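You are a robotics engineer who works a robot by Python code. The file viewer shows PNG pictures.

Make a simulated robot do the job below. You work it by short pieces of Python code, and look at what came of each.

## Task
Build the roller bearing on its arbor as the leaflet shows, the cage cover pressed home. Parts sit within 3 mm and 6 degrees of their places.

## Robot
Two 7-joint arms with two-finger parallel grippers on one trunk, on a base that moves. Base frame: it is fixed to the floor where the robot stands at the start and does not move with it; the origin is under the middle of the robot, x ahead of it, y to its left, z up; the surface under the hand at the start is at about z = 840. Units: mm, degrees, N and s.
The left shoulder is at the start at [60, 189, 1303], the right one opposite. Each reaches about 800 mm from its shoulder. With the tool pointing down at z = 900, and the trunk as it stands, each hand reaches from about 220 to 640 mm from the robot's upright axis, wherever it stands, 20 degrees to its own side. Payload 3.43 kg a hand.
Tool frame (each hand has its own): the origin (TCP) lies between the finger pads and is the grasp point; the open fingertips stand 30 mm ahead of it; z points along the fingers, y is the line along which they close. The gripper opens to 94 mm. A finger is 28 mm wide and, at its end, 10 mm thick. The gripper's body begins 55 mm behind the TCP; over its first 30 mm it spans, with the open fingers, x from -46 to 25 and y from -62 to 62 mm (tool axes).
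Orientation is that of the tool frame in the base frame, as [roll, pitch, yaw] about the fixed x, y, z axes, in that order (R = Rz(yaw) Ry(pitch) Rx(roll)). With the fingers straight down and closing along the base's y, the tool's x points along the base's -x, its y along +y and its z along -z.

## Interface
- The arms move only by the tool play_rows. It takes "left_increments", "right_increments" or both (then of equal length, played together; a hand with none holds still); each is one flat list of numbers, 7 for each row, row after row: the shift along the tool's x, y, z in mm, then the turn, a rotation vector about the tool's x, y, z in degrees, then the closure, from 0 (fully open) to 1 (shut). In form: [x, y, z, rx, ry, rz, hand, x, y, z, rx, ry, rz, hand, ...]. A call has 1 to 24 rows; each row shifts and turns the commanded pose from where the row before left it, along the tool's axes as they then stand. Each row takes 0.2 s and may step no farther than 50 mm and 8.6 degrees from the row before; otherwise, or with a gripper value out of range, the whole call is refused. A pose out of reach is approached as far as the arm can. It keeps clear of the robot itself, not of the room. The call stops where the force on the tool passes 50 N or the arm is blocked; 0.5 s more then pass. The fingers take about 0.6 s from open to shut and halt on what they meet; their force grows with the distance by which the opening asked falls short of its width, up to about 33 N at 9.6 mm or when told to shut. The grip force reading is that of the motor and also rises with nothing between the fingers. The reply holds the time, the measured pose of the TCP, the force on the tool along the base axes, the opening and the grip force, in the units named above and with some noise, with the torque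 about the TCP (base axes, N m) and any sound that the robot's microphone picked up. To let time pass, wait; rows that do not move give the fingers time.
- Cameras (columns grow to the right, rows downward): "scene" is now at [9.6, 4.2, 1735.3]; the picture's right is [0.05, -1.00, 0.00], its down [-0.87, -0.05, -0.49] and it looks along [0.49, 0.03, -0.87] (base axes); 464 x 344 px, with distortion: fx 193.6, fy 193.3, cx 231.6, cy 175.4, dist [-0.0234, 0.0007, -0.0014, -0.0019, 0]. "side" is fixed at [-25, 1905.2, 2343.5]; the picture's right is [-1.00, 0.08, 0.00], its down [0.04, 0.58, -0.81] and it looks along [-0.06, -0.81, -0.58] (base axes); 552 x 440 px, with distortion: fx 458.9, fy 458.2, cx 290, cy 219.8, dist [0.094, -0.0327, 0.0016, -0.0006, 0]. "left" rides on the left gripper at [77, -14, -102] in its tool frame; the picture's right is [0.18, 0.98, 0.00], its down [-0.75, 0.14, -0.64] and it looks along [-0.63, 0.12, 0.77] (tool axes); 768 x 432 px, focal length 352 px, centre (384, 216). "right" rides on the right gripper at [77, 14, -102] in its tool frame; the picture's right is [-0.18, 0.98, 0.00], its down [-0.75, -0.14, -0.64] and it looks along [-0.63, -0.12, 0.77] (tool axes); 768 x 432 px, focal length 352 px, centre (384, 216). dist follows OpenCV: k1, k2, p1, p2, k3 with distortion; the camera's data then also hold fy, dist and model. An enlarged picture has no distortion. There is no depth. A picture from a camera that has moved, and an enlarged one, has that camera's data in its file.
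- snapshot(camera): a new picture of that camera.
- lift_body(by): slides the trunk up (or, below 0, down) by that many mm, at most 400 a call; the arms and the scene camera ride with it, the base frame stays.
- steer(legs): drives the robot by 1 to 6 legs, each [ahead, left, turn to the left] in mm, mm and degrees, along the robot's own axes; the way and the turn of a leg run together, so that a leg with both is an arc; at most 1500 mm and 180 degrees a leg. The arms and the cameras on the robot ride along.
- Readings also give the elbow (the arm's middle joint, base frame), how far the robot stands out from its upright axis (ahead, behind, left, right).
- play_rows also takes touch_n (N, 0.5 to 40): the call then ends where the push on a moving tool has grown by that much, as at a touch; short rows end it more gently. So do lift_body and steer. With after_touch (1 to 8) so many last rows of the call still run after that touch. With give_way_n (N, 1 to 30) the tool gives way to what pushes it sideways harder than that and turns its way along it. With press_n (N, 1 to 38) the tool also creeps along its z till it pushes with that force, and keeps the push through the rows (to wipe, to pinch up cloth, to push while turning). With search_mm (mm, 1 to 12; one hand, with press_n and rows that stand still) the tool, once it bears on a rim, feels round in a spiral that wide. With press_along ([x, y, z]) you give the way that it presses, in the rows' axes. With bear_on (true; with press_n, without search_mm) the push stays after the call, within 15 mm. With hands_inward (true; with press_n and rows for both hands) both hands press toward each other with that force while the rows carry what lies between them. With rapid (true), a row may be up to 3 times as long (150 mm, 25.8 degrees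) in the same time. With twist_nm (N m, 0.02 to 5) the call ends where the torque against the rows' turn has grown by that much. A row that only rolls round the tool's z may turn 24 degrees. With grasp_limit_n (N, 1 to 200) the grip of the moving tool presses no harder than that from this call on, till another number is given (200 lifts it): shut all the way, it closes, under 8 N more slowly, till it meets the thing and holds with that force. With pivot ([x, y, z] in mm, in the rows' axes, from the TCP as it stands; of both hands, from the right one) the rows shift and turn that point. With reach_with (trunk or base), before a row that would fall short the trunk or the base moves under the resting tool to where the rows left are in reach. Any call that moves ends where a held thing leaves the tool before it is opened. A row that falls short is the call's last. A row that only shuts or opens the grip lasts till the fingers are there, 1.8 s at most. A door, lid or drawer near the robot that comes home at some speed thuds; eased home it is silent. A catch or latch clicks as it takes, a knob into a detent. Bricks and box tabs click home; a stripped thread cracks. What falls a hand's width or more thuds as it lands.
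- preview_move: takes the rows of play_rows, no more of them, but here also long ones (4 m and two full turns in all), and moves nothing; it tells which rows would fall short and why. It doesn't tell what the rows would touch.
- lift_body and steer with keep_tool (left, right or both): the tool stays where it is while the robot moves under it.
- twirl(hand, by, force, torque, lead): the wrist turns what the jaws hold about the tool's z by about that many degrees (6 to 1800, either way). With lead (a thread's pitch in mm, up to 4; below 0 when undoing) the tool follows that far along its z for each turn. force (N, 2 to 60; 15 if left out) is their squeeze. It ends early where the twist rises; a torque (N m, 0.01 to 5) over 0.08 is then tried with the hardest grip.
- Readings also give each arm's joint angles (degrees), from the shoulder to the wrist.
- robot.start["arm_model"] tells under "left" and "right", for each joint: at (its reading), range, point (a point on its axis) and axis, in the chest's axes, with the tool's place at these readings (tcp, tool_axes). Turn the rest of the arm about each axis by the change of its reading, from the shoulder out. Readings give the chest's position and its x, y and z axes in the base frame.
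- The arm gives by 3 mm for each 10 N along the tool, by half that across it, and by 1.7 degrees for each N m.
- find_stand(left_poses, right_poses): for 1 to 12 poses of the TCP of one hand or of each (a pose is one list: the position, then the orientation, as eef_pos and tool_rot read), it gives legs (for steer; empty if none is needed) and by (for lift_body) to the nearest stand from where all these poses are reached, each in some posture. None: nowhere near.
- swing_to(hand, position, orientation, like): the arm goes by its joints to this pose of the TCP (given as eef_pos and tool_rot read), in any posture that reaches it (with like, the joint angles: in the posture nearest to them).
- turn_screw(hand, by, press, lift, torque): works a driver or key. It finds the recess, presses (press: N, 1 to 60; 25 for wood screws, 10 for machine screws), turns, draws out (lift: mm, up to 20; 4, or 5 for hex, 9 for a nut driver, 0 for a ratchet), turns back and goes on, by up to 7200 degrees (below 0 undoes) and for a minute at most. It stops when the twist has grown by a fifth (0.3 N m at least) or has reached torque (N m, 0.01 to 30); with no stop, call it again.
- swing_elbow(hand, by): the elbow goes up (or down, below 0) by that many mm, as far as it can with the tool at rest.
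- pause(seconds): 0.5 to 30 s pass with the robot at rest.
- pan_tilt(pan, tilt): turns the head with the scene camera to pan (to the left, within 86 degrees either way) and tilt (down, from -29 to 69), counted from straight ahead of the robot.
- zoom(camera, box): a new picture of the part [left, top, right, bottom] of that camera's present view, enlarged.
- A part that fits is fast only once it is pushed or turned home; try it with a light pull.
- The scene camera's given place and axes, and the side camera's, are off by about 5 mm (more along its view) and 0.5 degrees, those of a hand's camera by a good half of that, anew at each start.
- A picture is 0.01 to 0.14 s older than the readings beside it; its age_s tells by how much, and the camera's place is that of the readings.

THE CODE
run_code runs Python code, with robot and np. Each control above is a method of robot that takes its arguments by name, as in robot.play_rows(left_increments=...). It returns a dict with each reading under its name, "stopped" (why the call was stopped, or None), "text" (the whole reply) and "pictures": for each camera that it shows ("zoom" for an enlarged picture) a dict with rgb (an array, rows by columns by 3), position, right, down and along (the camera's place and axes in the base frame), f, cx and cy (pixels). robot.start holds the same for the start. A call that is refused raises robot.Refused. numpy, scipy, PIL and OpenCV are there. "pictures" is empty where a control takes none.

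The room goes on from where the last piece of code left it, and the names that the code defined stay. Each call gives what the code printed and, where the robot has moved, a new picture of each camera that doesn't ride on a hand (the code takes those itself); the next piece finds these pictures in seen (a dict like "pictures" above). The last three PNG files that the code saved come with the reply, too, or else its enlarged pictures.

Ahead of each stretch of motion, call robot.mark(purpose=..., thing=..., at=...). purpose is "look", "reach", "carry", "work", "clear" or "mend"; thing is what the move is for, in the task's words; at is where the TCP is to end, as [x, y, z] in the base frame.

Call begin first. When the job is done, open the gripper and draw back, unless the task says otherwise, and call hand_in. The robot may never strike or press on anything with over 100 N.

Request:
begin()

```text
The code runs in /workdir/runs/start0.
clock: 0.0
left_eef_pos: [354.7, 214.3, 1119.8]
left_tool_rot: [180.0, -0.1, 179.9]
left_wrist_force: [0.2, 0.2, 0.9]
left_ft_torque: [0.0, 0.02, 0.03]
left_width: 93.9
left_finger_force: 0.1
left_joint angles: [5.0, 12.1, 25.8, 119.6, 0.0, 22.5, -5.0]
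left_elbow: [218.7, 205.6, 1563.3]
right_eef_pos: [341.2, -79.3, 1192.5]
right_tool_rot: [180.0, -0.1, -180.0]
right_wrist_force: [-0.5, -0.2, -0.7]
right_ft_torque: [0.02, 0.03, 0.0]
right_width: 94.1
right_finger_force: 0.2
right_joint angles: [-21.3, 7.4, 14.6, 121.6, 0.0, 36.4, 21.3]
right_elbow: [161.5, -148.6, 1594.4]
trunk travel left (down, up): [-875.0, 115.0]
robot x, y, heading: [2.8, -2.4, -0.0]
stands out: [400.0, 230.0, 277.0, 273.0]
chest position: [0.6, -0.5, 1302.8]
chest axes: [[1.0, 0.0, -0.0011], [0.0, 1.0, -0.0004], [0.0011, 0.0004, 1.0]]
head pan, tilt: [3.0, 60.6]
at 0 s; pictures: scene, side
```

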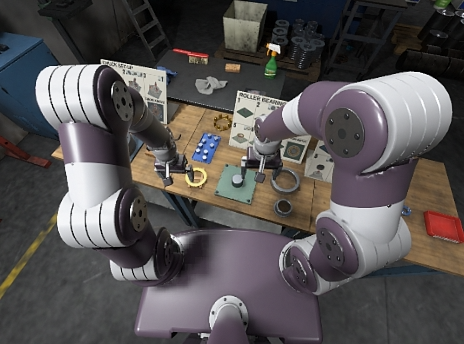

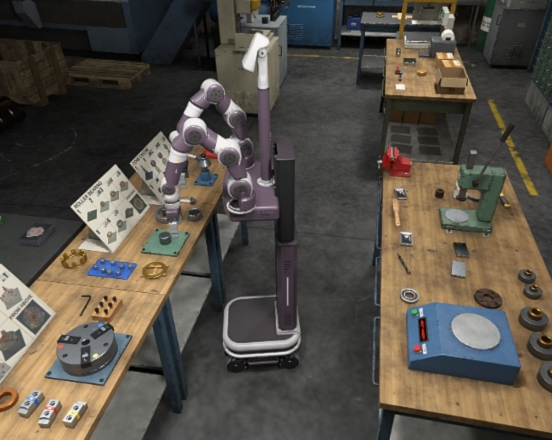

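```python
from PIL import Image
import os
print(os.getcwd())
def save(p,name):
    Image.fromarray(np.asarray(p['rgb']).astype(np.uint8)).save(name)
r=robot.zoom(camera="scene",box=[170,80,330,220]); print(r['text']); save(r['pictures']['zoom'],'z1.png')
r=robot.snapshot(camera="left"); save(r['pictures']['left'],'l.png'); print(r['text'])
r=robot.snapshot(camera="right"); save(r['pictures']['right'],'r.png')
print(robot.start.keys())
```

```text
/workdir/runs/start0
2.45 times; it has an f, cx and cy of its own
taken
dict_keys(['stopped', 'text', 'clock', 'left_eef_pos', 'left_tool_rot', 'left_wrist_force', 'left_ft_torque', 'left_width', 'left_finger_force', 'left_joint angles', 'left_elbow', 'right_eef_pos', 'right_tool_rot', 'right_wrist_force', 'right_ft_torque', 'right_width', 'right_finger_force', 'right_joint angles', 'right_elbow', 'trunk travel left (down, up)', 'robot x, y, heading', 'stands out', 'chest position', 'chest axes', 'head pan, tilt', 'pictures', 'arm_model'])
at 0 s; pictures: z1.png, l.png, r.png
```

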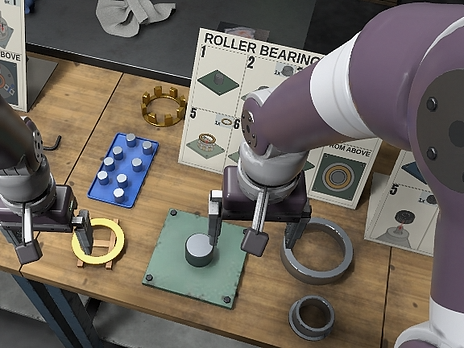

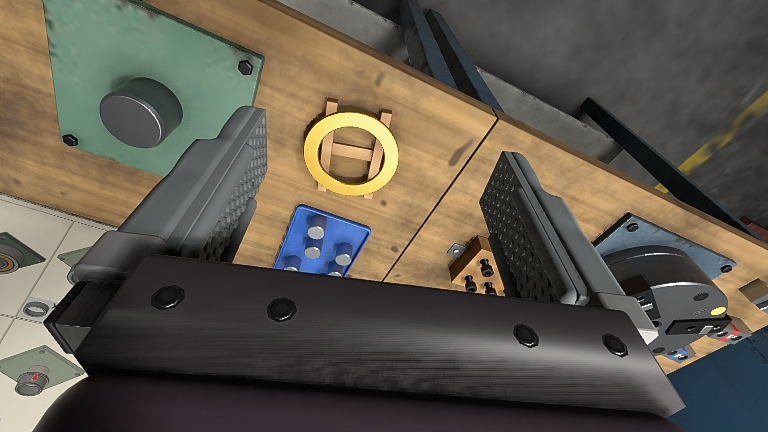

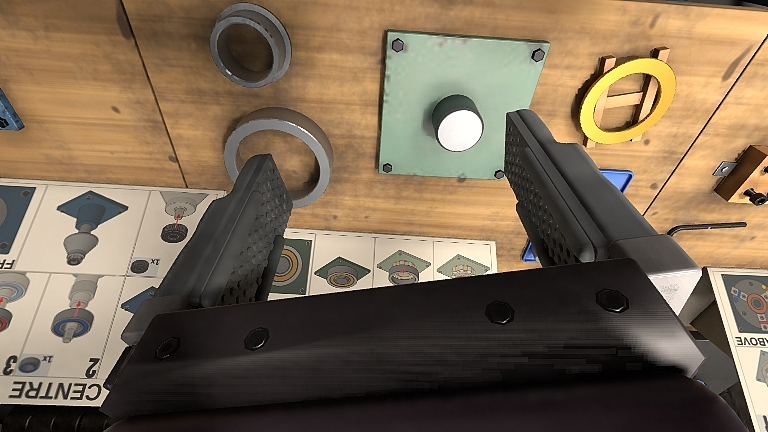

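```python
r=robot.zoom(camera="side",box=[60,155,160,255]); print(r['text']); save(r['pictures']['zoom'],'z1.png')
r=robot.zoom(camera="scene",box=[226,85,306,165]); print(r['text']); save(r['pictures']['zoom'],'z2.png')
r=robot.zoom(camera="right",box=[260,210,510,310]); print(r['text']); save(r['pictures']['zoom'],'z3.png')
print({k:v for k,v in r['pictures']['zoom'].items() if k!='rgb'})
print(robot.start['arm_model'])
```

```text
4.46 times; it has an f, cx and cy of its own
4.31 times; it has an f, cx and cy of its own
3.07 times; it has an f, cx and cy of its own
{'position': array([ 263.7,  -64.1, 1293.1]), 'right': array([1.848e-01, 9.828e-01, 1.000e-04]), 'down': array([ 0.755 , -0.142 ,  0.6401]), 'along': array([ 0.6291, -0.1181, -0.7683]), 'f': 1080.2, 'cx': 380.9, 'cy': 80.8, 'age_s': 0.036}
{'left': {'at': [5.02, 12.11, 25.79, 119.57, -0.01, 22.54, -5.01], 'range': [[-129.0, 129.0], [-18.0, 155.0], [-26.0, 95.0], [2.0, 147.0], [-164.0, 164.0], [-115.0, 55.0], [-172.0, 172.0]], 'point': [[58.7, 188.4, -99.5], [58.6, 188.4, 0.5], [91.6, 191.2, 155.8], [215.9, 202.1, 259.9], [280.9, 207.8, 193.3], [351.3, 214.1, 23.5], [351.4, 214.1, -46.5]], 'axis': [[-0.0011, -0.0004, 1.0], [-0.0875, 0.9962, 0.0003], [-0.0875, 0.9962, 0.0003], [-0.0875, 0.9962, 0.0003], [-0.3828, -0.0339, 0.9232], [-0.0873, 0.9962, 0.0004], [-0.0011, -0.0005, 1.0]], 'slides': [False, False, False, False, False, False, False], 'tcp': [351.5, 214.2, -181.5], 'tool_axes': [[-1.0, 0.0, -0.0011], [0.0, 1.0, 0.0005], [0.0011, 0.0005, -1.0]]}, 'right': {'at': [-21.33, 7.39, 14.64, 121.57, 0.0, 36.41, 21.33], 'range': [[-129.0, 129.0], [-18.0, 155.0], [-26.0, 95.0], [2.0, 147.0], [-164.0, 164.0], [-115.0, 55.0], [-172.0, 172.0]], 'point': [[58.7, -189.3, -99.6], [58.6, -189.3, 0.4], [77.4, -181.9,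 157.9], [162.7, -148.6, 292.1], [236.6, -119.8, 243.1], [338.4, -80.0, 95.2], [338.5, -80.0, 25.2]], 'axis': [[0.0011, 0.0004, -1.0], [-0.3638, 0.9315, -0.0001], [-0.3638, 0.9315, -0.0001], [-0.3638, 0.9315, -0.0001], [0.5536, 0.2161, -0.8042], [-0.3638, 0.9315, -0.0001], [0.001, 0.0003, -1.0]], 'slides': [False, False, False, False, False, False, False], 'tcp': [338.6, -80.0, -109.8], 'tool_axes': [[-1.0, 0.0, -0.001], [0.0, 1.0, 0.0003], [0.001, 0.0003, -1.0]]}}
at 0 s; pictures: z1.png, z2.png, z3.png
```

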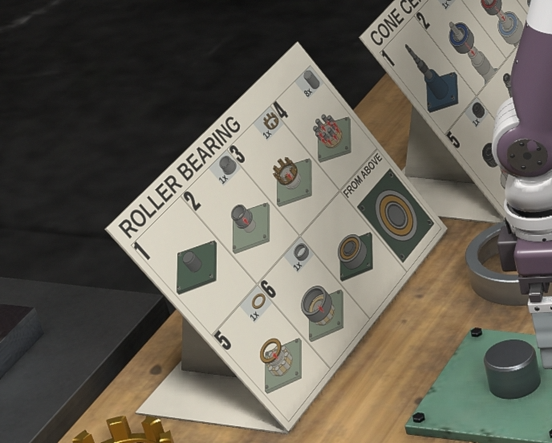

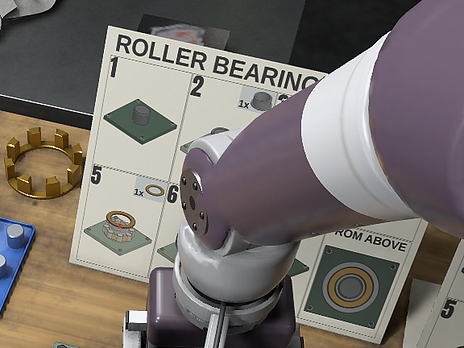

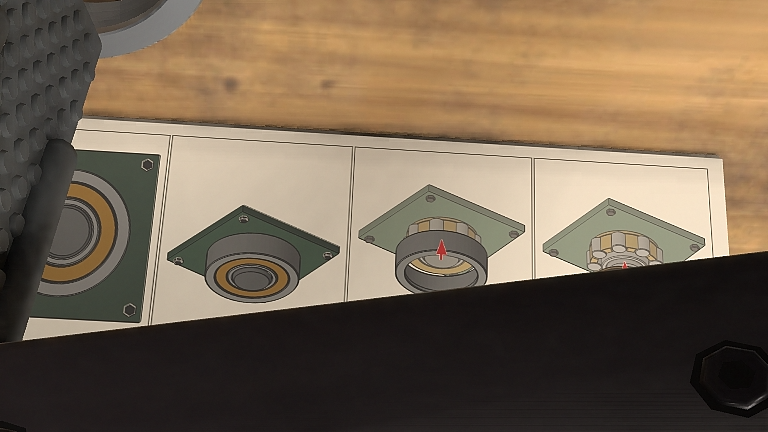

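```python
r=robot.zoom(camera="side",box=[85,163,135,213]); print(r['text']); save(r['pictures']['zoom'],'z1.png')
r=robot.zoom(camera="side",box=[100,190,150,240]); print(r['text']); save(r['pictures']['zoom'],'z2.png')
r=robot.zoom(camera="side",box=[50,195,220,325]); print(r['text']); save(r['pictures']['zoom'],'z3.png')
```

```text
8.95 times; it has an f, cx and cy of its own
8.92 times; it has an f, cx and cy of its own
3.34 times; it has an f, cx and cy of its own
at 0 s; pictures: z1.png, z2.png, z3.png
```

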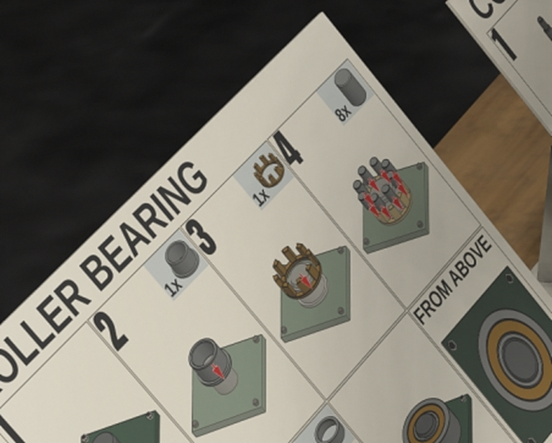

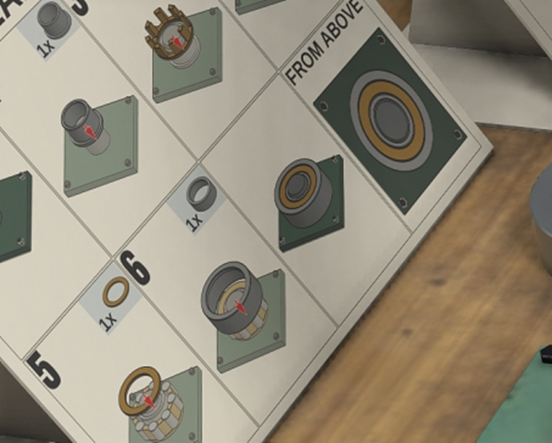

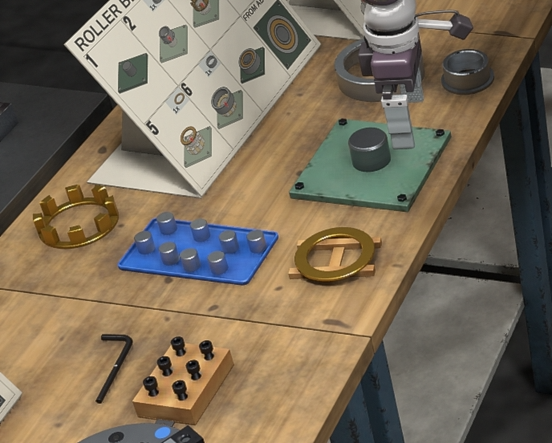

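```python
Z={}
def zoom(cam,box,name):
    r=robot.zoom(camera=cam,box=box); p=r['pictures']['zoom']; save(p,name+'.png'); Z[name]=p; print(name,r['text'],p['rgb'].shape); return p
zoom("right",[150,0,400,210],'a1')
zoom("right",[360,20,570,190],'a2')
zoom("left",[270,85,430,290],'a3')
```

```text
a1 2.06 times; it has an f, cx and cy of its own (432, 768, 3)
a2 2.54 times; it has an f, cx and cy of its own (432, 768, 3)
a3 2.11 times; it has an f, cx and cy of its own (432, 768, 3)
at 0 s; pictures: a1.png, a2.png, a3.png
```

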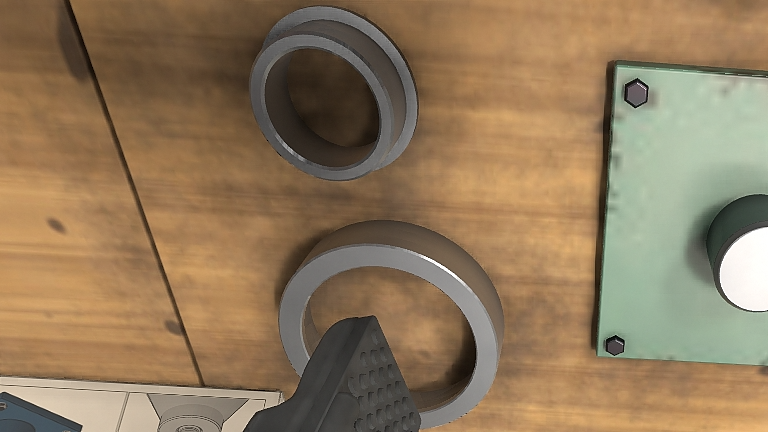

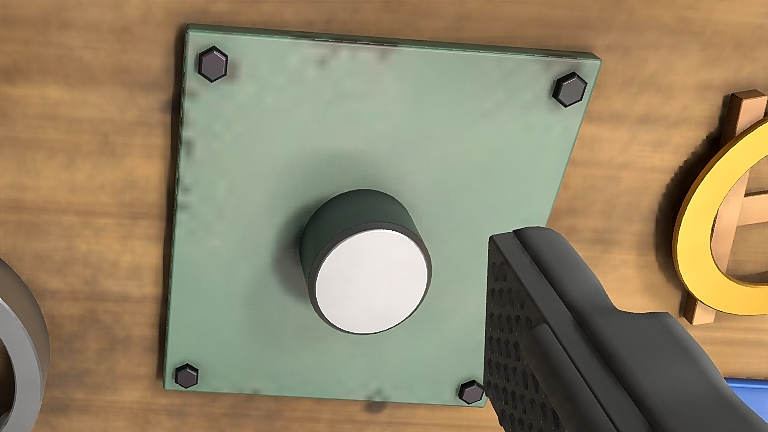

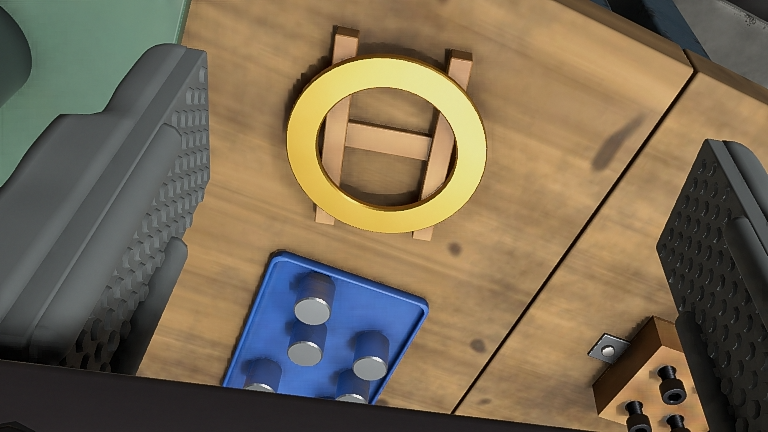

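```python
zoom("scene",[180,105,250,165],'b1')
zoom("scene",[180,150,260,210],'b2')
zoom("scene",[245,158,325,222],'b3')
```

```text
b1 5.77 times; it has an f, cx and cy of its own (348, 464, 3)
b2 5.78 times; it has an f, cx and cy of its own (348, 464, 3)
b3 5.38 times; it has an f, cx and cy of its own (348, 464, 3)
at 0 s; pictures: b1.png, b2.png, b3.png
```

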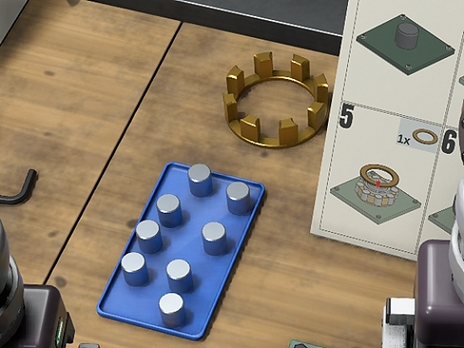

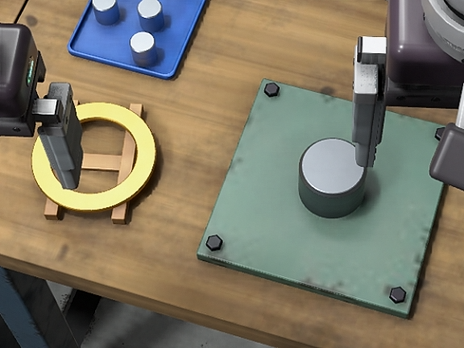

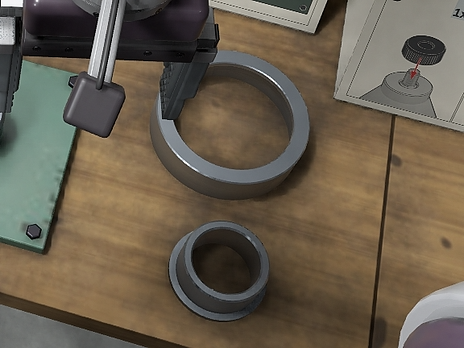

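```python
import cv2
from scipy.spatial.transform import Rotation as Rot
from scipy.optimize import least_squares
np.set_printoptions(precision=2,suppress=True,linewidth=160)
def ray(p,u,v):
    d=np.array(p['along'])+np.array(p['right'])*(u-p['cx'])/p['f']+np.array(p['down'])*(v-p['cy'])/p.get('fy',p['f'])
    return np.array(p['position'],float),d/np.linalg.norm(d)
def onz(p,u,v,z):
    o,d=ray(p,u,v); return o+d*(z-o[2])/d[2]
def proj(p,X):
    X=np.atleast_2d(X)-np.array(p['position']); a=X@np.array(p['along'])
    return np.stack([p['cx']+p['f']*(X@np.array(p['right']))/a,p['cy']+p.get('fy',p['f'])*(X@np.array(p['down']))/a],1)
def tri(obs):
    A=np.zeros((3,3));b=np.zeros(3)
    for p,u,v in obs:
        o,d=ray(p,u,v);M=np.eye(3)-np.outer(d,d);A+=M;b+=M@o
    X=np.linalg.solve(A,b)
    return X,[float(np.linalg.norm(np.cross(X-ray(p,u,v)[0],ray(p,u,v)[1]))) for p,u,v in obs]
Z['L0']=robot.snapshot(camera="left")['pictures']['left']
Z['R0']=robot.snapshot(camera="right")['pictures']['right']
zoom("side",[50,195,220,325],'s0')
print('arbor top',tri([(Z['a2'],371,281),(Z['b2'],331,166),(Z['L0'],130,120),(Z['s0'],368,137)]))
print('bolt near right',tri([(Z['a2'],213,64),(Z['b2'],397,294)]))
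print('bolt near left',tri([(Z['a2'],570,89),(Z['b2'],214,242),(Z['L0'],246,67),(Z['s0'],402,196)]))
print('bolt far left',tri([(Z['a2'],471,391),(Z['b2'],272,89),(Z['L0'],69,140),(Z['s0'],299,184)]))
print('plate corner near left',tri([(Z['a2'],601,58),(Z['b2'],197,254),(Z['L0'],264,58)]))
print('inner ring top',tri([(Z['a1'],322,107),(Z['b3'],227,262),(Z['s0'],466,61)]))
print('outer ring top',tri([(Z['a1'],389,338),(Z['b3'],234,116)]))
print('cover top',tri([(Z['a3'],387,145),(Z['b2'],95,155),(Z['R0'],627,102),(Z['s0'],334,253)]))
print('roller',tri([(Z['a3'],312,310),(Z['b1'],171,302),(Z['s0'],256,235)]))
print('cage',tri([(Z['b1'],278,110),(Z['s0'],76,225)]))
for uv in [(171,302),(178,269),(133,262),(148,230),(214,231),(168,203),(199,173),(238,190)]: print(onz(Z['b1'],*uv,862))
```

```text
s0 3.34 times; it has an f, cx and cy of its own (443, 552, 3)
arbor top (array([462.67,  -6.73, 909.66]), [4.734635068329159, 9.004251379687735, 3.6989883647456283, 5.449439358481054])
bolt near right (array([388.25, -66.65, 798.42]), [2.611831701759496, 2.611831701759479])
bolt near left (array([406.66,  90.3 , 868.63]), [4.2996544419267595, 8.721070962815828, 2.6500539122382367, 4.025127855019384])
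bolt far left (array([519.58,  28.02, 919.71]), [8.446238585059776, 25.827074828405834, 90.96149290492477, 68.66770959495736])
plate corner near left (array([397.61, 105.49, 858.27]), [4.944484600207668, 7.144430545151146, 3.144613896837272])
inner ring top (array([ 337.6 , -225.84,  893.67]), [3.7414467626214383, 6.822355801331843, 3.5346684440803924])
outer ring top (array([ 456.29, -230.32,  928.68]), [2.3799497941149688, 2.3799497941148027])
cover top (array([488.24, 204.84, 861.95]), [5.228748613060556, 8.182317591102958, 1.786346554614224, 5.847023327654855])
roller (array([601.76, 174.58, 878.47]), [6.168919153506862, 7.735047921841048, 5.1223486971569105])
cage (array([883.05, 100.84, 846.92]), [8.489524024001906, 8.489524024002485])
[606.87 183.29 862.  ]
[645.57 181.2  862.  ]
[651.6  225.64 862.  ]
[691.14 216.24 862.  ]
[693.3  151.24 862.  ]
[725.99 200.72 862.  ]
[766.44 174.01 862.  ]
[746.33 132.4  862.  ]
at 0 s; pictures: s0.png
```

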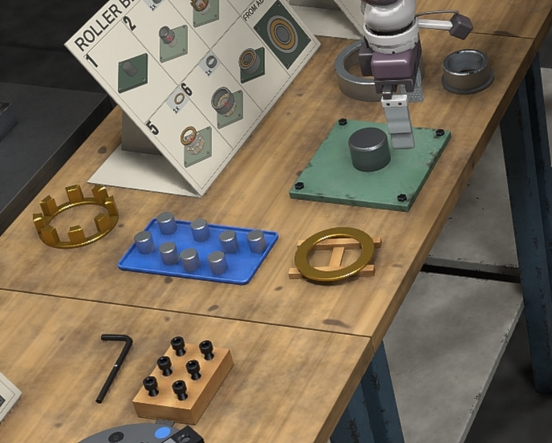

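```python
zoom("right",[200,0,310,95],'c1')
zoom("right",[215,100,345,215],'c2')
zoom("right",[560,40,700,155],'c3')
```

```text
c1 4.55 times; it has an f, cx and cy of its own (432, 768, 3)
c2 3.76 times; it has an f, cx and cy of its own (432, 768, 3)
c3 3.76 times; it has an f, cx and cy of its own (432, 768, 3)
at 0 s; pictures: c1.png, c2.png, c3.png
```

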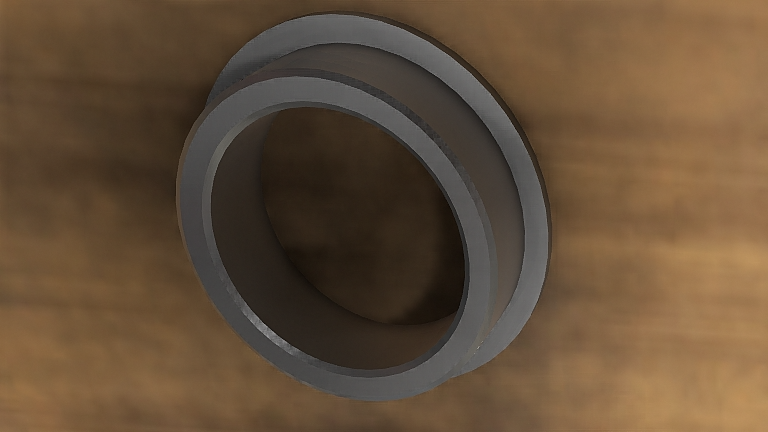

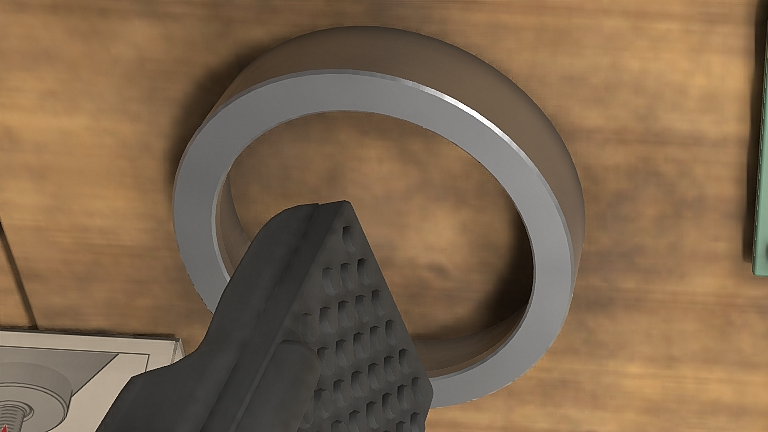

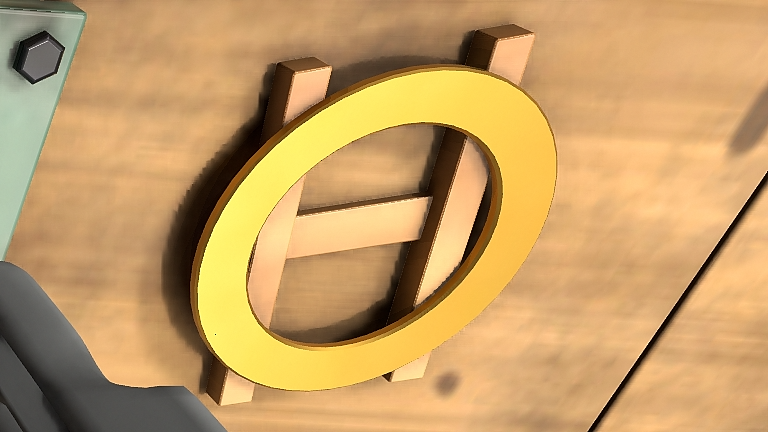

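```python
zoom("left",[40,20,280,180],'c4')
zoom("side",[52,243,142,290],'c5')
zoom("side",[130,215,210,290],'c6')
```

```text
c4 2.70 times; it has an f, cx and cy of its own (432, 768, 3)
c5 6.40 times; it has an f, cx and cy of its own (443, 552, 3)
c6 5.93 times; it has an f, cx and cy of its own (443, 552, 3)
at 0 s; pictures: c4.png, c5.png, c6.png
```

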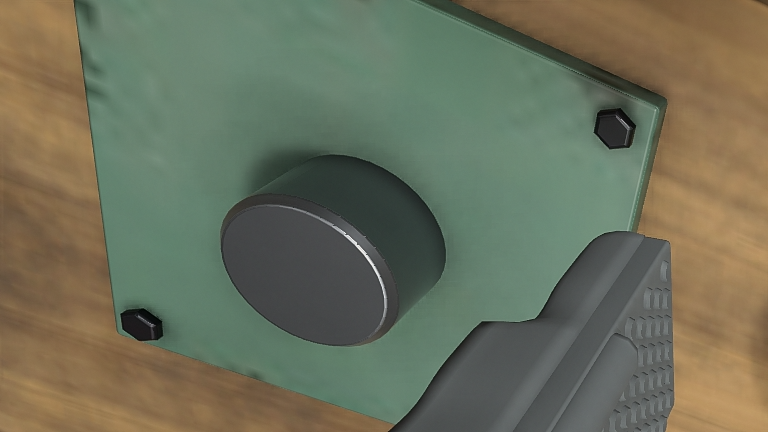

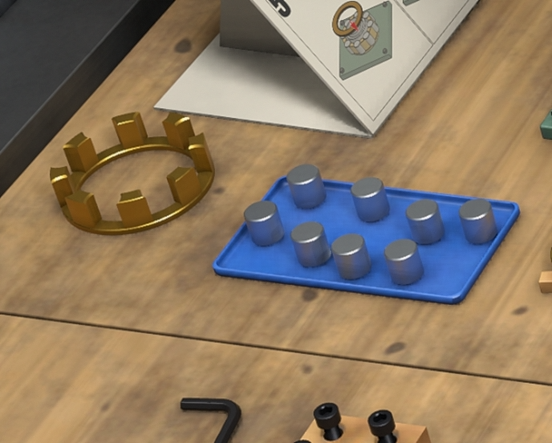

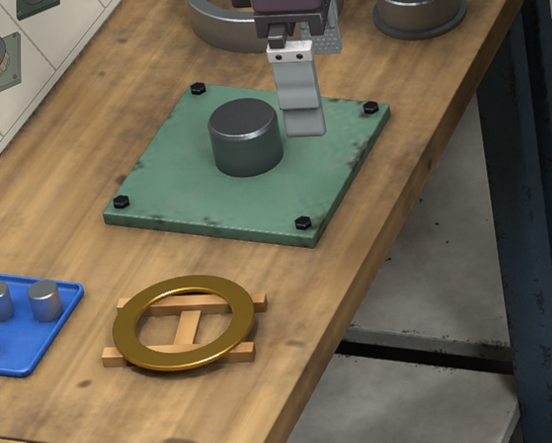

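```python
CAM={'a1':'R','a2':'R','c1':'R','c2':'R','c3':'R','R0':'R','a3':'L','c4':'L','L0':'L','b1':'S','b2':'S','b3':'S','s0':'D','c5':'D','c6':'D'}
def corr(p,c):
    R=Rot.from_rotvec(np.radians(c[3:6])).as_matrix()
    q=dict(p); q['position']=np.array(p['position'])+c[:3]
    for k in('right','down','along'): q[k]=R@np.array(p[k])
    return q
PTS={'NL':[('a2',570,89),('c4',614,129),('b2',214,242),('c6',303,221),('c3',39,59)],
'NR':[('a2',213,64),('b2',397,294),('c6',370,105),('b3',34,230)],
'FL':[('a2',471,391),('b2',272,89),('c6',121,200)],
'FR':[('a2',186,376),('c4',141,325),('c6',198,86)],
'arb':[('a2',371,281),('c4',304,273),('b2',331,164),('c6',242,118)],
'rail2near':[('c3',515,36),('a3',461,60),('b2',51,213)],
'rail1near':[('c3',313,69),('a3',346,37),('b2',118,219)],
'rail1far':[('c3',237,402),('a3',324,222),('b2',137,104)],
'r1':[('a3',312,310),('b1',171,302),('c5',478,207)],
'r2':[('a3',304,353),('b1',178,269),('c5',424,207)],
'r3':[('a3',370,367),('b1',133,262),('c5',401,247)],
'r4':[('b1',148,230),('c5',349,242)],
'r5':[('b1',214,231),('c5',368,185)],
'r6':[('b1',168,203),('c5',308,230)],
'r7':[('b1',199,173),('c5',261,208)],
'r8':[('b1',238,190),('c5',304,172)],
'cage':[('b1',277,113),('c5',138,186)],
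'inner':[('c1',337,238),('b3',227,262),('s0',466,61)],
}
names=list(PTS)
X0=np.array([tri([(Z[n],u,v) for n,u,v in PTS[k]])[0] for k in names])
cams=['R','L','S','D']; sig={'R':(2,.2),'L':(2,.2),'S':(4,.4),'D':(4,.4)}
def res(x):
    C={c:x[6*i:6*i+6] for i,c in enumerate(cams)}; X=x[24:].reshape(-1,3); out=[]
    for k,Xk in zip(names,X):
        for n,u,v in PTS[k]:
            out+=list((proj(corr(Z[n],C[CAM[n]]),Xk)[0]-[u,v])/1.2)
    for c in cams: out+=list(C[c][:3]/sig[c][0])+list(C[c][3:]/sig[c][1])
    zb=X[:4,2]; out+=list((zb-zb.mean())/0.3)
    zb=X[8:16,2]; out+=list((zb-zb.mean())/0.3)
    return np.array(out)
s=least_squares(res,np.r_[np.zeros(24),X0.ravel()],loss='soft_l1')
C0={c:s.x[6*i:6*i+6] for i,c in enumerate(cams)}; print(C0, s.cost)
P0=dict(zip(names,s.x[24:].reshape(-1,3)))
for k in P0: print(k,P0[k])
def cz(n): return corr(Z[n],C0[CAM[n]])
def fitc(P):
    P=np.array(P); A=np.c_[2*P[:,:2],np.ones(len(P))]; b=(P[:,:2]**2).sum(1); s=np.linalg.lstsq(A,b,rcond=None)[0]
    r=np.sqrt(s[2]+s[0]**2+s[1]**2); return s[:2],2*r,np.std(np.linalg.norm(P[:,:2]-s[:2],axis=1))
def circ(p,uv,z): return fitc([onz(p,u,v,z) for u,v in uv])
```

```text
{'R': array([-0.77, -0.52,  0.05, -0.09,  0.03, -0.  ]), 'L': array([ 1.19,  2.57, -0.65,  0.05, -0.03,  0.16]), 'S': array([-2.22, -3.92,  2.99, -0.21, -0.44, -0.32]), 'D': array([ 0.74, -1.61, -0.13,  0.14,  0.02, -0.04])} 14.027295478997821
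NL [411.03  88.1  861.9 ]
NR [370.41 -69.69 861.94]
FL [568.74  47.5  861.86]
FR [ 528.78 -110.61  861.9 ]
arb [468.13 -10.95 901.94]
rail2near [434.08 234.52 855.16]
rail1near [432.52 174.97 855.71]
rail1far [550.25 172.63 856.51]
r1 [607.17 171.81 873.8 ]
r2 [647.21 169.22 873.82]
r3 [653.8  213.99 873.76]
r4 [693.99 204.77 873.75]
r5 [695.09 139.83 873.78]
r6 [727.99 188.9  873.78]
r7 [769.07 161.67 873.81]
r8 [747.67 120.67 873.79]
cage [887.33  91.89 843.48]
inner [ 341.73 -235.94  881.24]
at 0 s; pictures: none, as the robot has not moved
```

```python
for z in (878,882,886):
  print('z',z)
  print(' inner top OD',circ(cz('c1'),[(177,200),(300,69),(400,100),(497,270),(385,401),(250,342),(200,112)],z),'ID',circ(cz('c1'),[(211,195),(300,107),(400,140),(465,270),(370,370),(260,315)],z))
  print(' outer top OD',circ(cz('c2'),[(173,200),(330,69),(480,113),(576,270),(500,388),(200,295),(220,105)],z),'ID',circ(cz('c2'),[(216,215),(345,111),(450,142),(534,265),(480,360),(260,135)],z))
for z in (840,844,848):
  print('z',z,' flange',circ(cz('c1'),[(215,82),(330,14),(450,60),(548,230),(500,350)],z),'body',circ(cz('c1'),[(260,70),(330,44),(440,82),(523,230),(505,310)],z))
  print('  outer bottom',circ(cz('c2'),[(250,62),(360,26),(480,60),(560,140),(585,220)],z))
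  print('  cage',circ(cz('b1'),[(223,105),(236,134),(277,149),(315,135),(331,105)],z),circ(cz('c5'),[(60,205),(80,229),(115,235),(180,215),(215,175)],z))
for z in (856,860,864):
  print('z',z,' cover',circ(cz('c3'),[(197,290),(300,118),(440,70),(556,160),(480,312),(310,390)],z),circ(cz('c3'),[(247,285),(320,165),(430,123),(502,190),(440,290),(320,350)],z))
  print('   ',circ(cz('a3'),[(287,140),(385,57),(486,150),(390,233),(320,80),(460,210)],z),circ(cz('a3'),[(317,145),(385,87),(457,150),(390,211)],z))
print('arbor top',circ(cz('c4'),[(222,245),(280,205),(385,300),(330,346),(260,316)],902), circ(cz('a2'),[(315,285),(375,229),(427,275),(365,333)],902))
for z in (848,852,856):
  print('arbor bottom',z,circ(cz('c4'),[(290,168),(335,155),(400,185),(446,255)],z),circ(cz('a2'),[(301,245),(320,207),(362,189),(400,203)],z))
print('table edge',[onz(cz('b2'),u,v,840) for u,v in [(0,250),(285,346)]], [onz(cz('R0'),u,v,840) for u,v in [(660,0),(768,13)]])
print('roller',circ(cz('a3'),[(295,309),(312,297),(331,311),(312,324)],873.8))
```

```text
z 878
 inner top OD (array([ 343.66, -237.02]), np.float64(75.78647867841961), np.float64(0.42552885355705283)) ID (array([ 343.74, -236.99]), np.float64(60.138847376520474), np.float64(0.2869449800542603))
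 outer top OD (array([ 490.59, -256.43]), np.float64(144.5792030466771), np.float64(0.21466607889384226)) ID (array([ 490.83, -256.78]), np.float64(114.30535832154708), np.float64(0.15368560022734798))
z 882
 inner top OD (array([ 342.88, -235.36]), np.float64(75.05627666720918), np.float64(0.42142888704447906)) ID (array([ 342.97, -235.33]), np.float64(59.55941014614241), np.float64(0.28418026786296696))
 outer top OD (array([ 488.4 , -254.58]), np.float64(143.1861837814512), np.float64(0.21259777323723025)) ID (array([ 488.64, -254.93]), np.float64(113.20402726629473), np.float64(0.15220484091067482))
z 886
 inner top OD (array([ 342.1, -233.7]), np.float64(74.3260746559988), np.float64(0.41732892053190407)) ID (array([ 342.19, -233.67]), np.float64(58.97997291574862), np.float64(0.28141555567167315))
 outer top OD (array([ 486.21, -252.73]), np.float64(141.7931645162187), np.float64(0.21052946758061208)) ID (array([ 486.44, -253.08]), np.float64(112.10269621102287), np.float64(0.15072408159404804))
z 840  flange (array([ 345.19, -240.31]), np.float64(89.22197438723566), np.float64(0.3063053676308516)) body (array([ 345.61, -241.01]), np.float64(77.91558107667963), np.float64(0.015314630613194193))
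  outer bottom (array([ 492.49, -258.68]), np.float64(146.25507390290622), np.float64(0.17767016487685638))
  cage (array([896.1 ,  92.97]), np.float64(117.9293852025818), np.float64(0.8390389244460927)) (array([889.97,  87.11]), np.float64(113.5103759362767), np.float64(0.28994496480854487))
z 844  flange (array([ 344.47, -238.76]), np.float64(88.43440923776687), np.float64(0.3036016006014874)) body (array([ 344.88, -239.45]), np.float64(77.22781781344885), np.float64(0.0151794478913204))
  outer bottom (array([ 490.47, -256.97]), np.float64(144.96407580597824), np.float64(0.17610186479251277))
  cage (array([892.14,  92.56]), np.float64(117.40425662802753), np.float64(0.8353027622194833)) (array([887.54,  91.94]), np.float64(113.20835947202181), np.float64(0.28917350975478917))
z 848  flange (array([ 343.74, -237.21]), np.float64(87.64684408830219), np.float64(0.3008978335721338)) body (array([ 344.15, -237.89]), np.float64(76.54005455021064), np.float64(0.015044265169458625))
  outer bottom (array([ 488.44, -255.26]), np.float64(143.67307770903082), np.float64(0.17453356470817918))
  cage (array([888.19,  92.15]), np.float64(116.87912805347645), np.float64(0.8315665999928683)) (array([885.1 ,  96.77]), np.float64(112.90634300774289), np.float64(0.28840205470119795))
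z 856  cover (array([494.81, 206.08]), np.float64(112.11577760838942), np.float64(0.6502392933452887)) (array([494.89, 206.07]), np.float64(77.68095332799119), np.float64(1.2923411942572587))
    (array([495.84, 204.58]), np.float64(112.14038032988174), np.float64(0.5703921763950122)) (array([495.57, 204.27]), np.float64(79.31374183384126), np.float64(0.2610421595791276))
z 860  cover (array([492.68, 203.6 ]), np.float64(111.08990656129033), np.float64(0.6442895360589496)) (array([492.77, 203.6 ]), np.float64(76.9701645110158), np.float64(1.2805161376738046))
    (array([493.45, 204.54]), np.float64(110.91396224563373), np.float64(0.5641541087321582)) (array([493.19, 204.23]), np.float64(78.4463307636483), np.float64(0.25818728407114616))
z 864  cover (array([490.56, 201.13]), np.float64(110.06403551420294), np.float64(0.6383397787726179)) (array([490.65, 201.12]), np.float64(76.2593756940462), np.float64(1.2686910810903482))
    (array([491.06, 204.5 ]), np.float64(109.68754416138619), np.float64(0.557916041069312)) (array([490.8 , 204.19]), np.float64(77.57891969344244), np.float64(0.2553324085631867))
arbor top (array([470.37, -11.4 ]), np.float64(53.90470648418668), np.float64(0.36131587807376225)) (array([469.25, -11.09]), np.float64(53.05130361829023), np.float64(0.2087485093897824))
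arbor bottom 848 (array([478.75, -19.6 ]), np.float64(64.41603251580617), np.float64(0.3615625214443417)) (array([474.09,  -9.74]), np.float64(58.366217741634586), np.float64(0.021493317081472875))
arbor bottom 852 (array([476.59, -17.24]), np.float64(63.72662881812576), np.float64(0.35769294845856736)) (array([472.2 , -10.23]), np.float64(57.841758481565044), np.float64(0.021300185341744316))
arbor bottom 856 (array([474.44, -14.88]), np.float64(63.03722512047987), np.float64(0.35382337547271686)) (array([470.3 , -10.73]), np.float64(57.31729922146588), np.float64(0.021107053602021895))
table edge [array([403.83, 277.17, 840.  ]), array([327.9 ,  22.83, 840.  ])] [array([383.66, 223.3 , 840.  ]), array([419.8 , 347.13, 840.  ])]
roller (array([608.03, 172.54]), np.float64(23.14806154271201), np.float64(0.18376201266870032))
at 0 s; pictures: none, as the robot has not moved
```

```python
zoom("side",[110,200,330,420],'d1'); CAM['d1']='D'
zoom("side",[60,155,160,255],'d2'); CAM['d2']='D'
zoom("scene",[226,85,306,165],'d3'); CAM['d3']='S'
print('leaflet TL',tri([(cz('d2'),106,229),(cz('d3'),108,26)]))
print('leaflet BL',tri([(cz('d2'),288,431),(cz('d3'),69,262)]))
print('leaflet BR',tri([(cz('d2'),447,228),(cz('d3'),388,352)]))
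print('leaflet base rear-left',onz(cz('d2'),137,413,846))
for pose in ([888,140,885,180,0,180],[770,162,885,180,0,180]):
    print(robot.find_stand(left_poses=[pose]))
print(robot.find_stand(left_poses=[[888,140,885,180,0,180],[470,-11,900,180,0,180]]))
```

```text
d1 2.04 times; it has an f, cx and cy of its own (443, 552, 3)
d2 4.46 times; it has an f, cx and cy of its own (443, 552, 3)
d3 4.31 times; it has an f, cx and cy of its own (348, 464, 3)
leaflet TL (array([ 862.59,    6.89, 1106.46]), [0.15984469232264403, 0.15984469232242324])
leaflet BL (array([717.91,  47.04, 848.59]), [0.1452549467371879, 0.14525494673741685])
leaflet BR (array([ 606.88, -371.09,  836.58]), [4.052611955504168, 4.052611955504347])
leaflet base rear-left [900.01  -2.4  846.  ]
{'stopped': None, 'text': 'legs: None\nby: None', 'legs': None, 'by': None, 'pictures': {}}
{'stopped': None, 'text': 'legs: [[150.0, 75.0, 0.0], [0.0, 0.0, -15.0]]\nby: -200.0', 'legs': [[150.0, 75.0, 0.0], [0.0, 0.0, -15.0]], 'by': -200.0, 'pictures': {}}
{'stopped': None, 'text': 'legs: [[150.0, 225.0, 0.0], [0.0, 0.0, -90.0]]\nby: -100.0', 'legs': [[150.0, 225.0, 0.0], [0.0, 0.0, -90.0]], 'by': -100.0, 'pictures': {}}
at 0 s; pictures: scene, side, d1.png, d2.png, d3.png
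```

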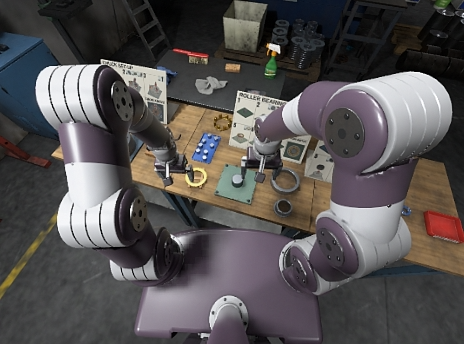

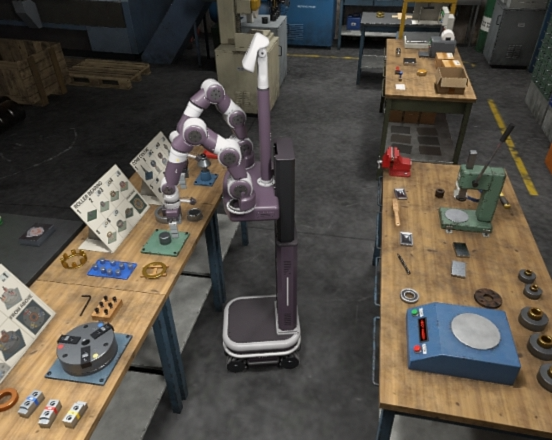

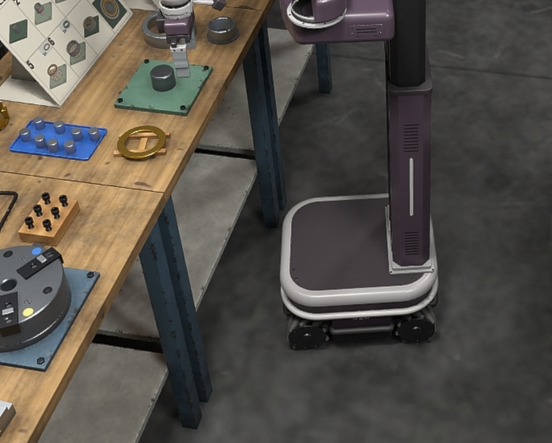

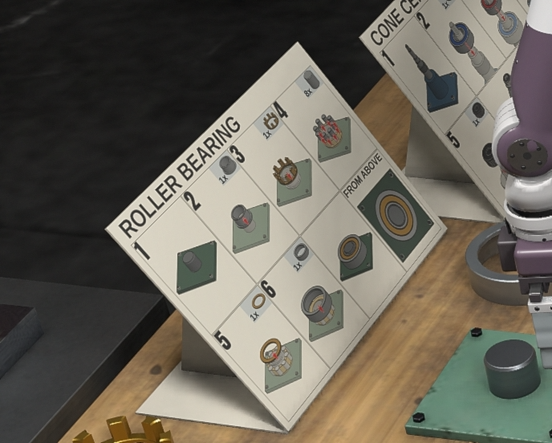

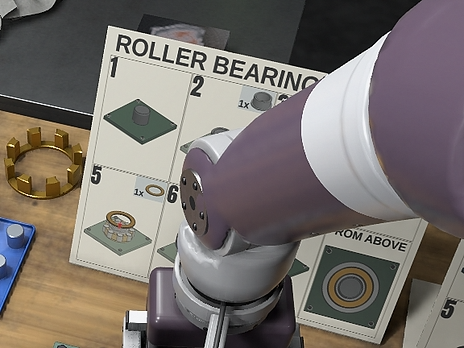

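```python
p=cz('d1')
print('legs feet',onz(p,190,429,0),onz(p,205,402,0),onz(p,271,226,0))
for z in (150,200,250,300):
    print(z,'shelf edge',onz(p,257,172,z),onz(p,197,310,z),onz(p,166,380,z),' base front',onz(p,282,235,z),onz(p,280,285,z),'base rear',onz(p,437,275,z),'left',onz(p,350,308,z),'right',onz(p,340,196,z))
print('table edge',onz(p,170,193,846),onz(p,268,10,846),onz(p,20,440,846))
AM=robot.start['arm_model']
def fk(hand,q,chest=None,allp=False):
    m=AM[hand]; T=np.eye(4); pts=[]
    for a0,pt,ax,qi in zip(m['at'],m['point'],m['axis'],q):
        ax=np.array(ax)/np.linalg.norm(ax); R=Rot.from_rotvec(ax*np.radians(qi-a0)).as_matrix()
        pts.append((T@np.r_[pt,1])[:3])
        M=np.eye(4);M[:3,:3]=R;M[:3,3]=np.array(pt)-R@np.array(pt);T=T@M
    pos=(T@np.r_[m['tcp'],1])[:3]; R=T[:3,:3]@np.array(m['tool_axes']).T
    return (pos,R,np.array(pts)) if allp else (pos,R)
for h in('left','right'):
    pts=np.array(AM[h]['point']); print(np.linalg.norm(np.diff(pts,axis=0),axis=1))
print(fk('left',[0,90,0,2,0,-88,0],allp=True))
```

```text
legs feet [474.75 412.23   0.  ] [442.74 332.84   0.  ] [ 291.12 -314.85    0.  ]
150 shelf edge [ 329.28 -420.63  150.  ] [466.38 135.3  150.  ] [523.17 359.42 150.  ]  base front [ 235.08 -132.47  150.  ] [233.44  63.23 150.  ] base rear [-229.78   61.55  150.  ] left [ 30.17 161.92 150.  ] right [  53.59 -287.37  150.  ]
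200 shelf edge [ 321.22 -367.65  200.  ] [455.19 175.61 200.  ] [510.69 394.62 200.  ]  base front [229.17 -86.06 200.  ] [227.56 105.19 200.  ] base rear [-225.1   103.54  200.  ] left [ 28.93 201.62 200.  ] right [  51.81 -237.43  200.  ]
250 shelf edge [ 313.16 -314.67  250.  ] [444.01 215.92 250.  ] [498.21 429.82 250.  ]  base front [223.26 -39.64 250.  ] [221.69 147.14 250.  ] base rear [-220.41  145.53  250.  ] left [ 27.69 241.33 250.  ] right [  50.04 -187.48  250.  ]
300 shelf edge [ 305.1  -261.68  300.  ] [432.82 256.23 300.  ] [485.73 465.02 300.  ]  base front [217.35   6.77 300.  ] [215.81 189.09 300.  ] base rear [-215.73  187.53  300.  ] left [ 26.45 281.03 300.  ] right [  48.26 -137.54  300.  ]
table edge [406.23 369.48 846.  ] [ 225.54 -348.71  846.  ] [582.92 948.93 846.  ]
[100.   158.79 162.5   93.24 183.92  70.  ]
[100.   158.79 162.46  93.23 183.91  70.  ]
(array([661.75, 188.3 , 196.2 ]), array([[ 1.  ,  0.  ,  0.07],
       [ 0.  ,  1.  , -0.  ],
       [-0.07,  0.  ,  1.  ]]), array([[ 58.7 , 188.4 , -99.5 ],
       [ 58.6 , 188.4 ,   0.5 ],
       [217.4 , 188.35,   0.69],
       [376.19, 188.37, -33.82],
       [463.87, 188.33,  -2.12],
       [647.69, 188.4 ,  -8.32],
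       [652.46, 188.33,  61.52]]))
at 0 s; pictures: none, as the robot has not moved
```

```python
def up(name,box,k,out=None):
    im=Image.fromarray(np.asarray(Z[name]['rgb']).astype(np.uint8)).crop(box); im=im.resize((im.width*k,im.height*k),Image.BICUBIC); im.save(out or name+'_up.png')
r=robot.zoom(camera="scene",box=[210,110,236,134]); Z['e1']=r['pictures']['zoom']; CAM['e1']='S'; print(r['text'])
up('e1',(0,0,464,348),2)
r=robot.zoom(camera="side",box=[58,246,92,272]); Z['e2']=r['pictures']['zoom']; CAM['e2']='D'; print(r['text'])
save(Z['e2'],'e2.png')
r=robot.zoom(camera="right",box=[370,240,500,295]); Z['e3']=r['pictures']['zoom']; print(r['text'])
Image.fromarray(Z['e3']['rgb'][::-1,::-1].astype(np.uint8)).save('e3.png')
```

```text
14.43 times; it has an f, cx and cy of its own
15.66 times; it has an f, cx and cy of its own
5.91 times; it has an f, cx and cy of its own
at 0 s; pictures: e1_up.png, e2.png, e3.png
```

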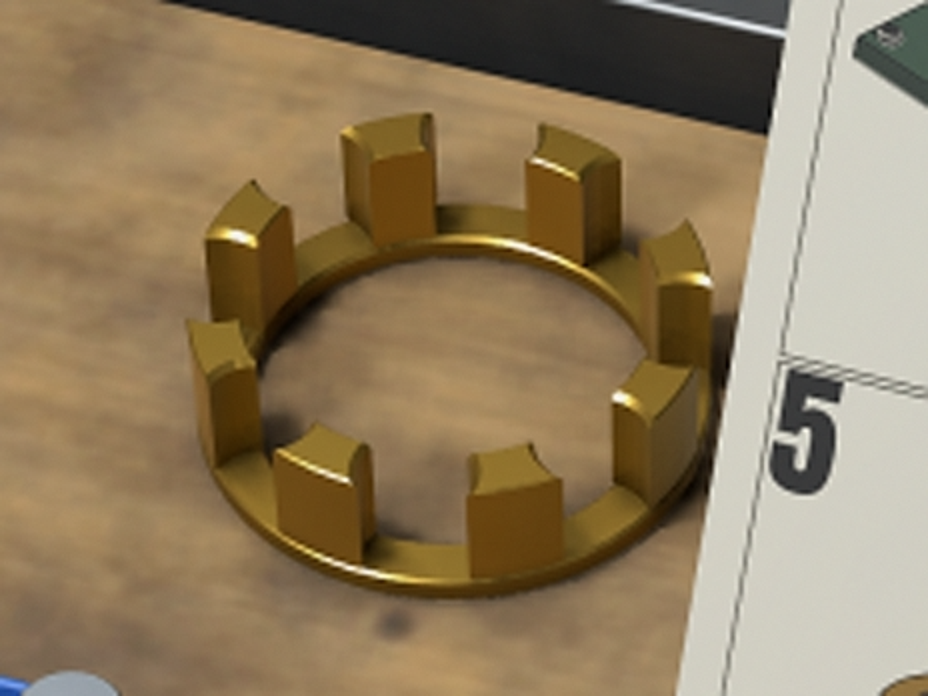

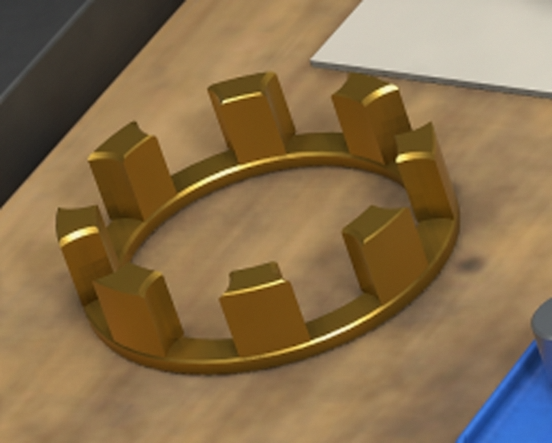

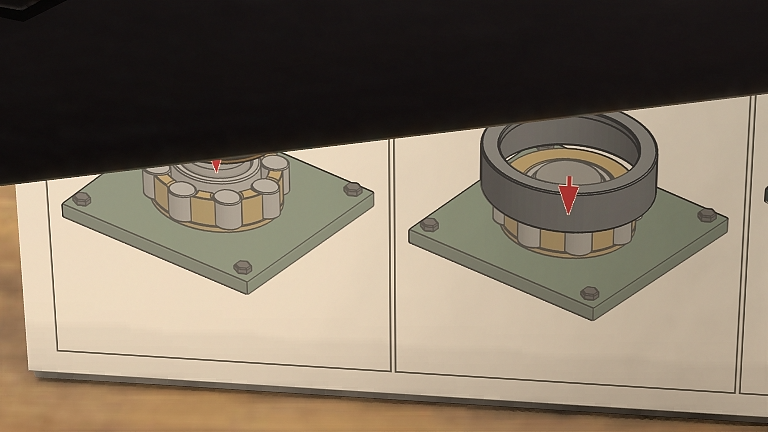

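```python
r=robot.zoom(camera="right",box=[305,250,380,292]); Image.fromarray(r['pictures']['zoom']['rgb'][::-1,::-1].astype(np.uint8)).save('e4.png')
r=robot.zoom(camera="right",box=[435,248,500,284]); Image.fromarray(r['pictures']['zoom']['rgb'][::-1,::-1].astype(np.uint8)).save('e5.png')
r=robot.zoom(camera="scene",box=[232,120,256,146]); Z['e6']=r['pictures']['zoom']; up('e6',(0,0,464,348),2)
pS=cz('e1'); pD=cz('e2')
topS=[(393,135),(577,148),(676,255),(655,385),(512,468),(323,450),(220,343),(248,212)]
for z in (868,872,876):
    P=[onz(pS,u/2,v/2,z) for u,v in topS]; c=fitc(P); print(z,c,[round(np.degrees(np.arctan2(q[1]-c[0][1],q[0]-c[0][0])),1) for q in P])
topD=[(243,86),(365,86),(418,143),(380,222),(254,278),(131,280),(81,222),(119,145)]
for z in (868,872,876):
    P=[onz(pD,u,v,z) for u,v in topD]; c=fitc(P); print(z,c,[round(np.degrees(np.arctan2(q[1]-c[0][1],q[0]-c[0][0])),1) for q in P])
for z in (846,850):
    print(z,'ID',circ(pS,[(262/2,355/2),(330/2,280/2),(450/2,247/2),(590/2,285/2),(640/2,335/2)],z),circ(pD,[(125,255),(200,200),(300,162),(390,168)],z))
    print(z,'OD',circ(pS,[(215/2,470/2),(300/2,550/2),(450/2,585/2),(600/2,555/2),(695/2,465/2)],z),circ(pD,[(88,305),(130,350),(220,363),(350,332),(440,265),(458,215)],z))
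for z in (868,872,876): print(z,onz(pD,220,294,z),onz(pD,288,282,z),onz(pD,237,356,z-22),onz(pD,308,343,z-22))
```

```text
868 (array([895.93,  93.78]), np.float64(102.03877059832655), np.float64(0.62213128878901)) [np.float64(18.3), np.float64(-28.0), np.float64(-72.6), np.float64(-117.4), np.float64(-161.4), np.float64(152.6), np.float64(108.4), np.float64(63.1)]
872 (array([891.85,  93.35]), np.float64(101.56978294275018), np.float64(0.6192718668959762)) [np.float64(18.3), np.float64(-28.0), np.float64(-72.6), np.float64(-117.4), np.float64(-161.4), np.float64(152.6), np.float64(108.4), np.float64(63.1)]
876 (array([887.77,  92.92]), np.float64(101.10079528719888), np.float64(0.6164124450029191)) [np.float64(18.3), np.float64(-28.0), np.float64(-72.6), np.float64(-117.4), np.float64(-161.4), np.float64(152.6), np.float64(108.4), np.float64(63.1)]
868 (array([890.14,  84.31]), np.float64(101.91595146595684), np.float64(0.7529490207294371)) [np.float64(-71.3), np.float64(-116.6), np.float64(-162.6), np.float64(153.0), np.float64(107.3), np.float64(63.5), np.float64(19.2), np.float64(-24.3)]
872 (array([887.66,  89.25]), np.float64(101.6396379242651), np.float64(0.7509076326282454)) [np.float64(-71.3), np.float64(-116.6), np.float64(-162.6), np.float64(153.0), np.float64(107.3), np.float64(63.5), np.float64(19.2), np.float64(-24.3)]
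876 (array([885.18,  94.18]), np.float64(101.36332438260969), np.float64(0.7488662445271415)) [np.float64(-71.3), np.float64(-116.6), np.float64(-162.6), np.float64(153.0), np.float64(107.3), np.float64(63.5), np.float64(19.2), np.float64(-24.3)]
846 ID (array([890.11,  93.29]), np.float64(87.2247264511495), np.float64(0.11849392787920564)) (array([881.59, 100.58]), np.float64(102.56009117410868), np.float64(1.0547036951834927))
846 OD (array([890.2 ,  92.81]), np.float64(112.60115815729172), np.float64(0.33797243707707936)) (array([886.43,  91.47]), np.float64(111.09424395175759), np.float64(0.4328516046343379))
850 ID (array([886.16,  92.87]), np.float64(86.83371113156623), np.float64(0.1179627374362816)) (array([879.17, 105.4 ]), np.float64(102.28611663129443), np.float64(1.0518862058520986))
850 OD (array([886.24,  92.39]), np.float64(112.0963841139847), np.float64(0.3364573575134225)) (array([884.  ,  96.31]), np.float64(110.79747164638884), np.float64(0.43169530378559834))
868 [883.49 139.29 868.  ] [864.09 135.11 868.  ] [882.95 143.42 846.  ] [862.65 138.88 846.  ]
872 [881.03 144.07 872.  ] [861.68 139.9  872.  ] [880.53 148.12 850.  ] [860.28 143.59 850.  ]
876 [878.57 148.85 876.  ] [859.28 144.7  876.  ] [878.11 152.83 854.  ] [857.91 148.31 854.  ]
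at 0 s; pictures: e4.png, e5.png, e6_up.png
```

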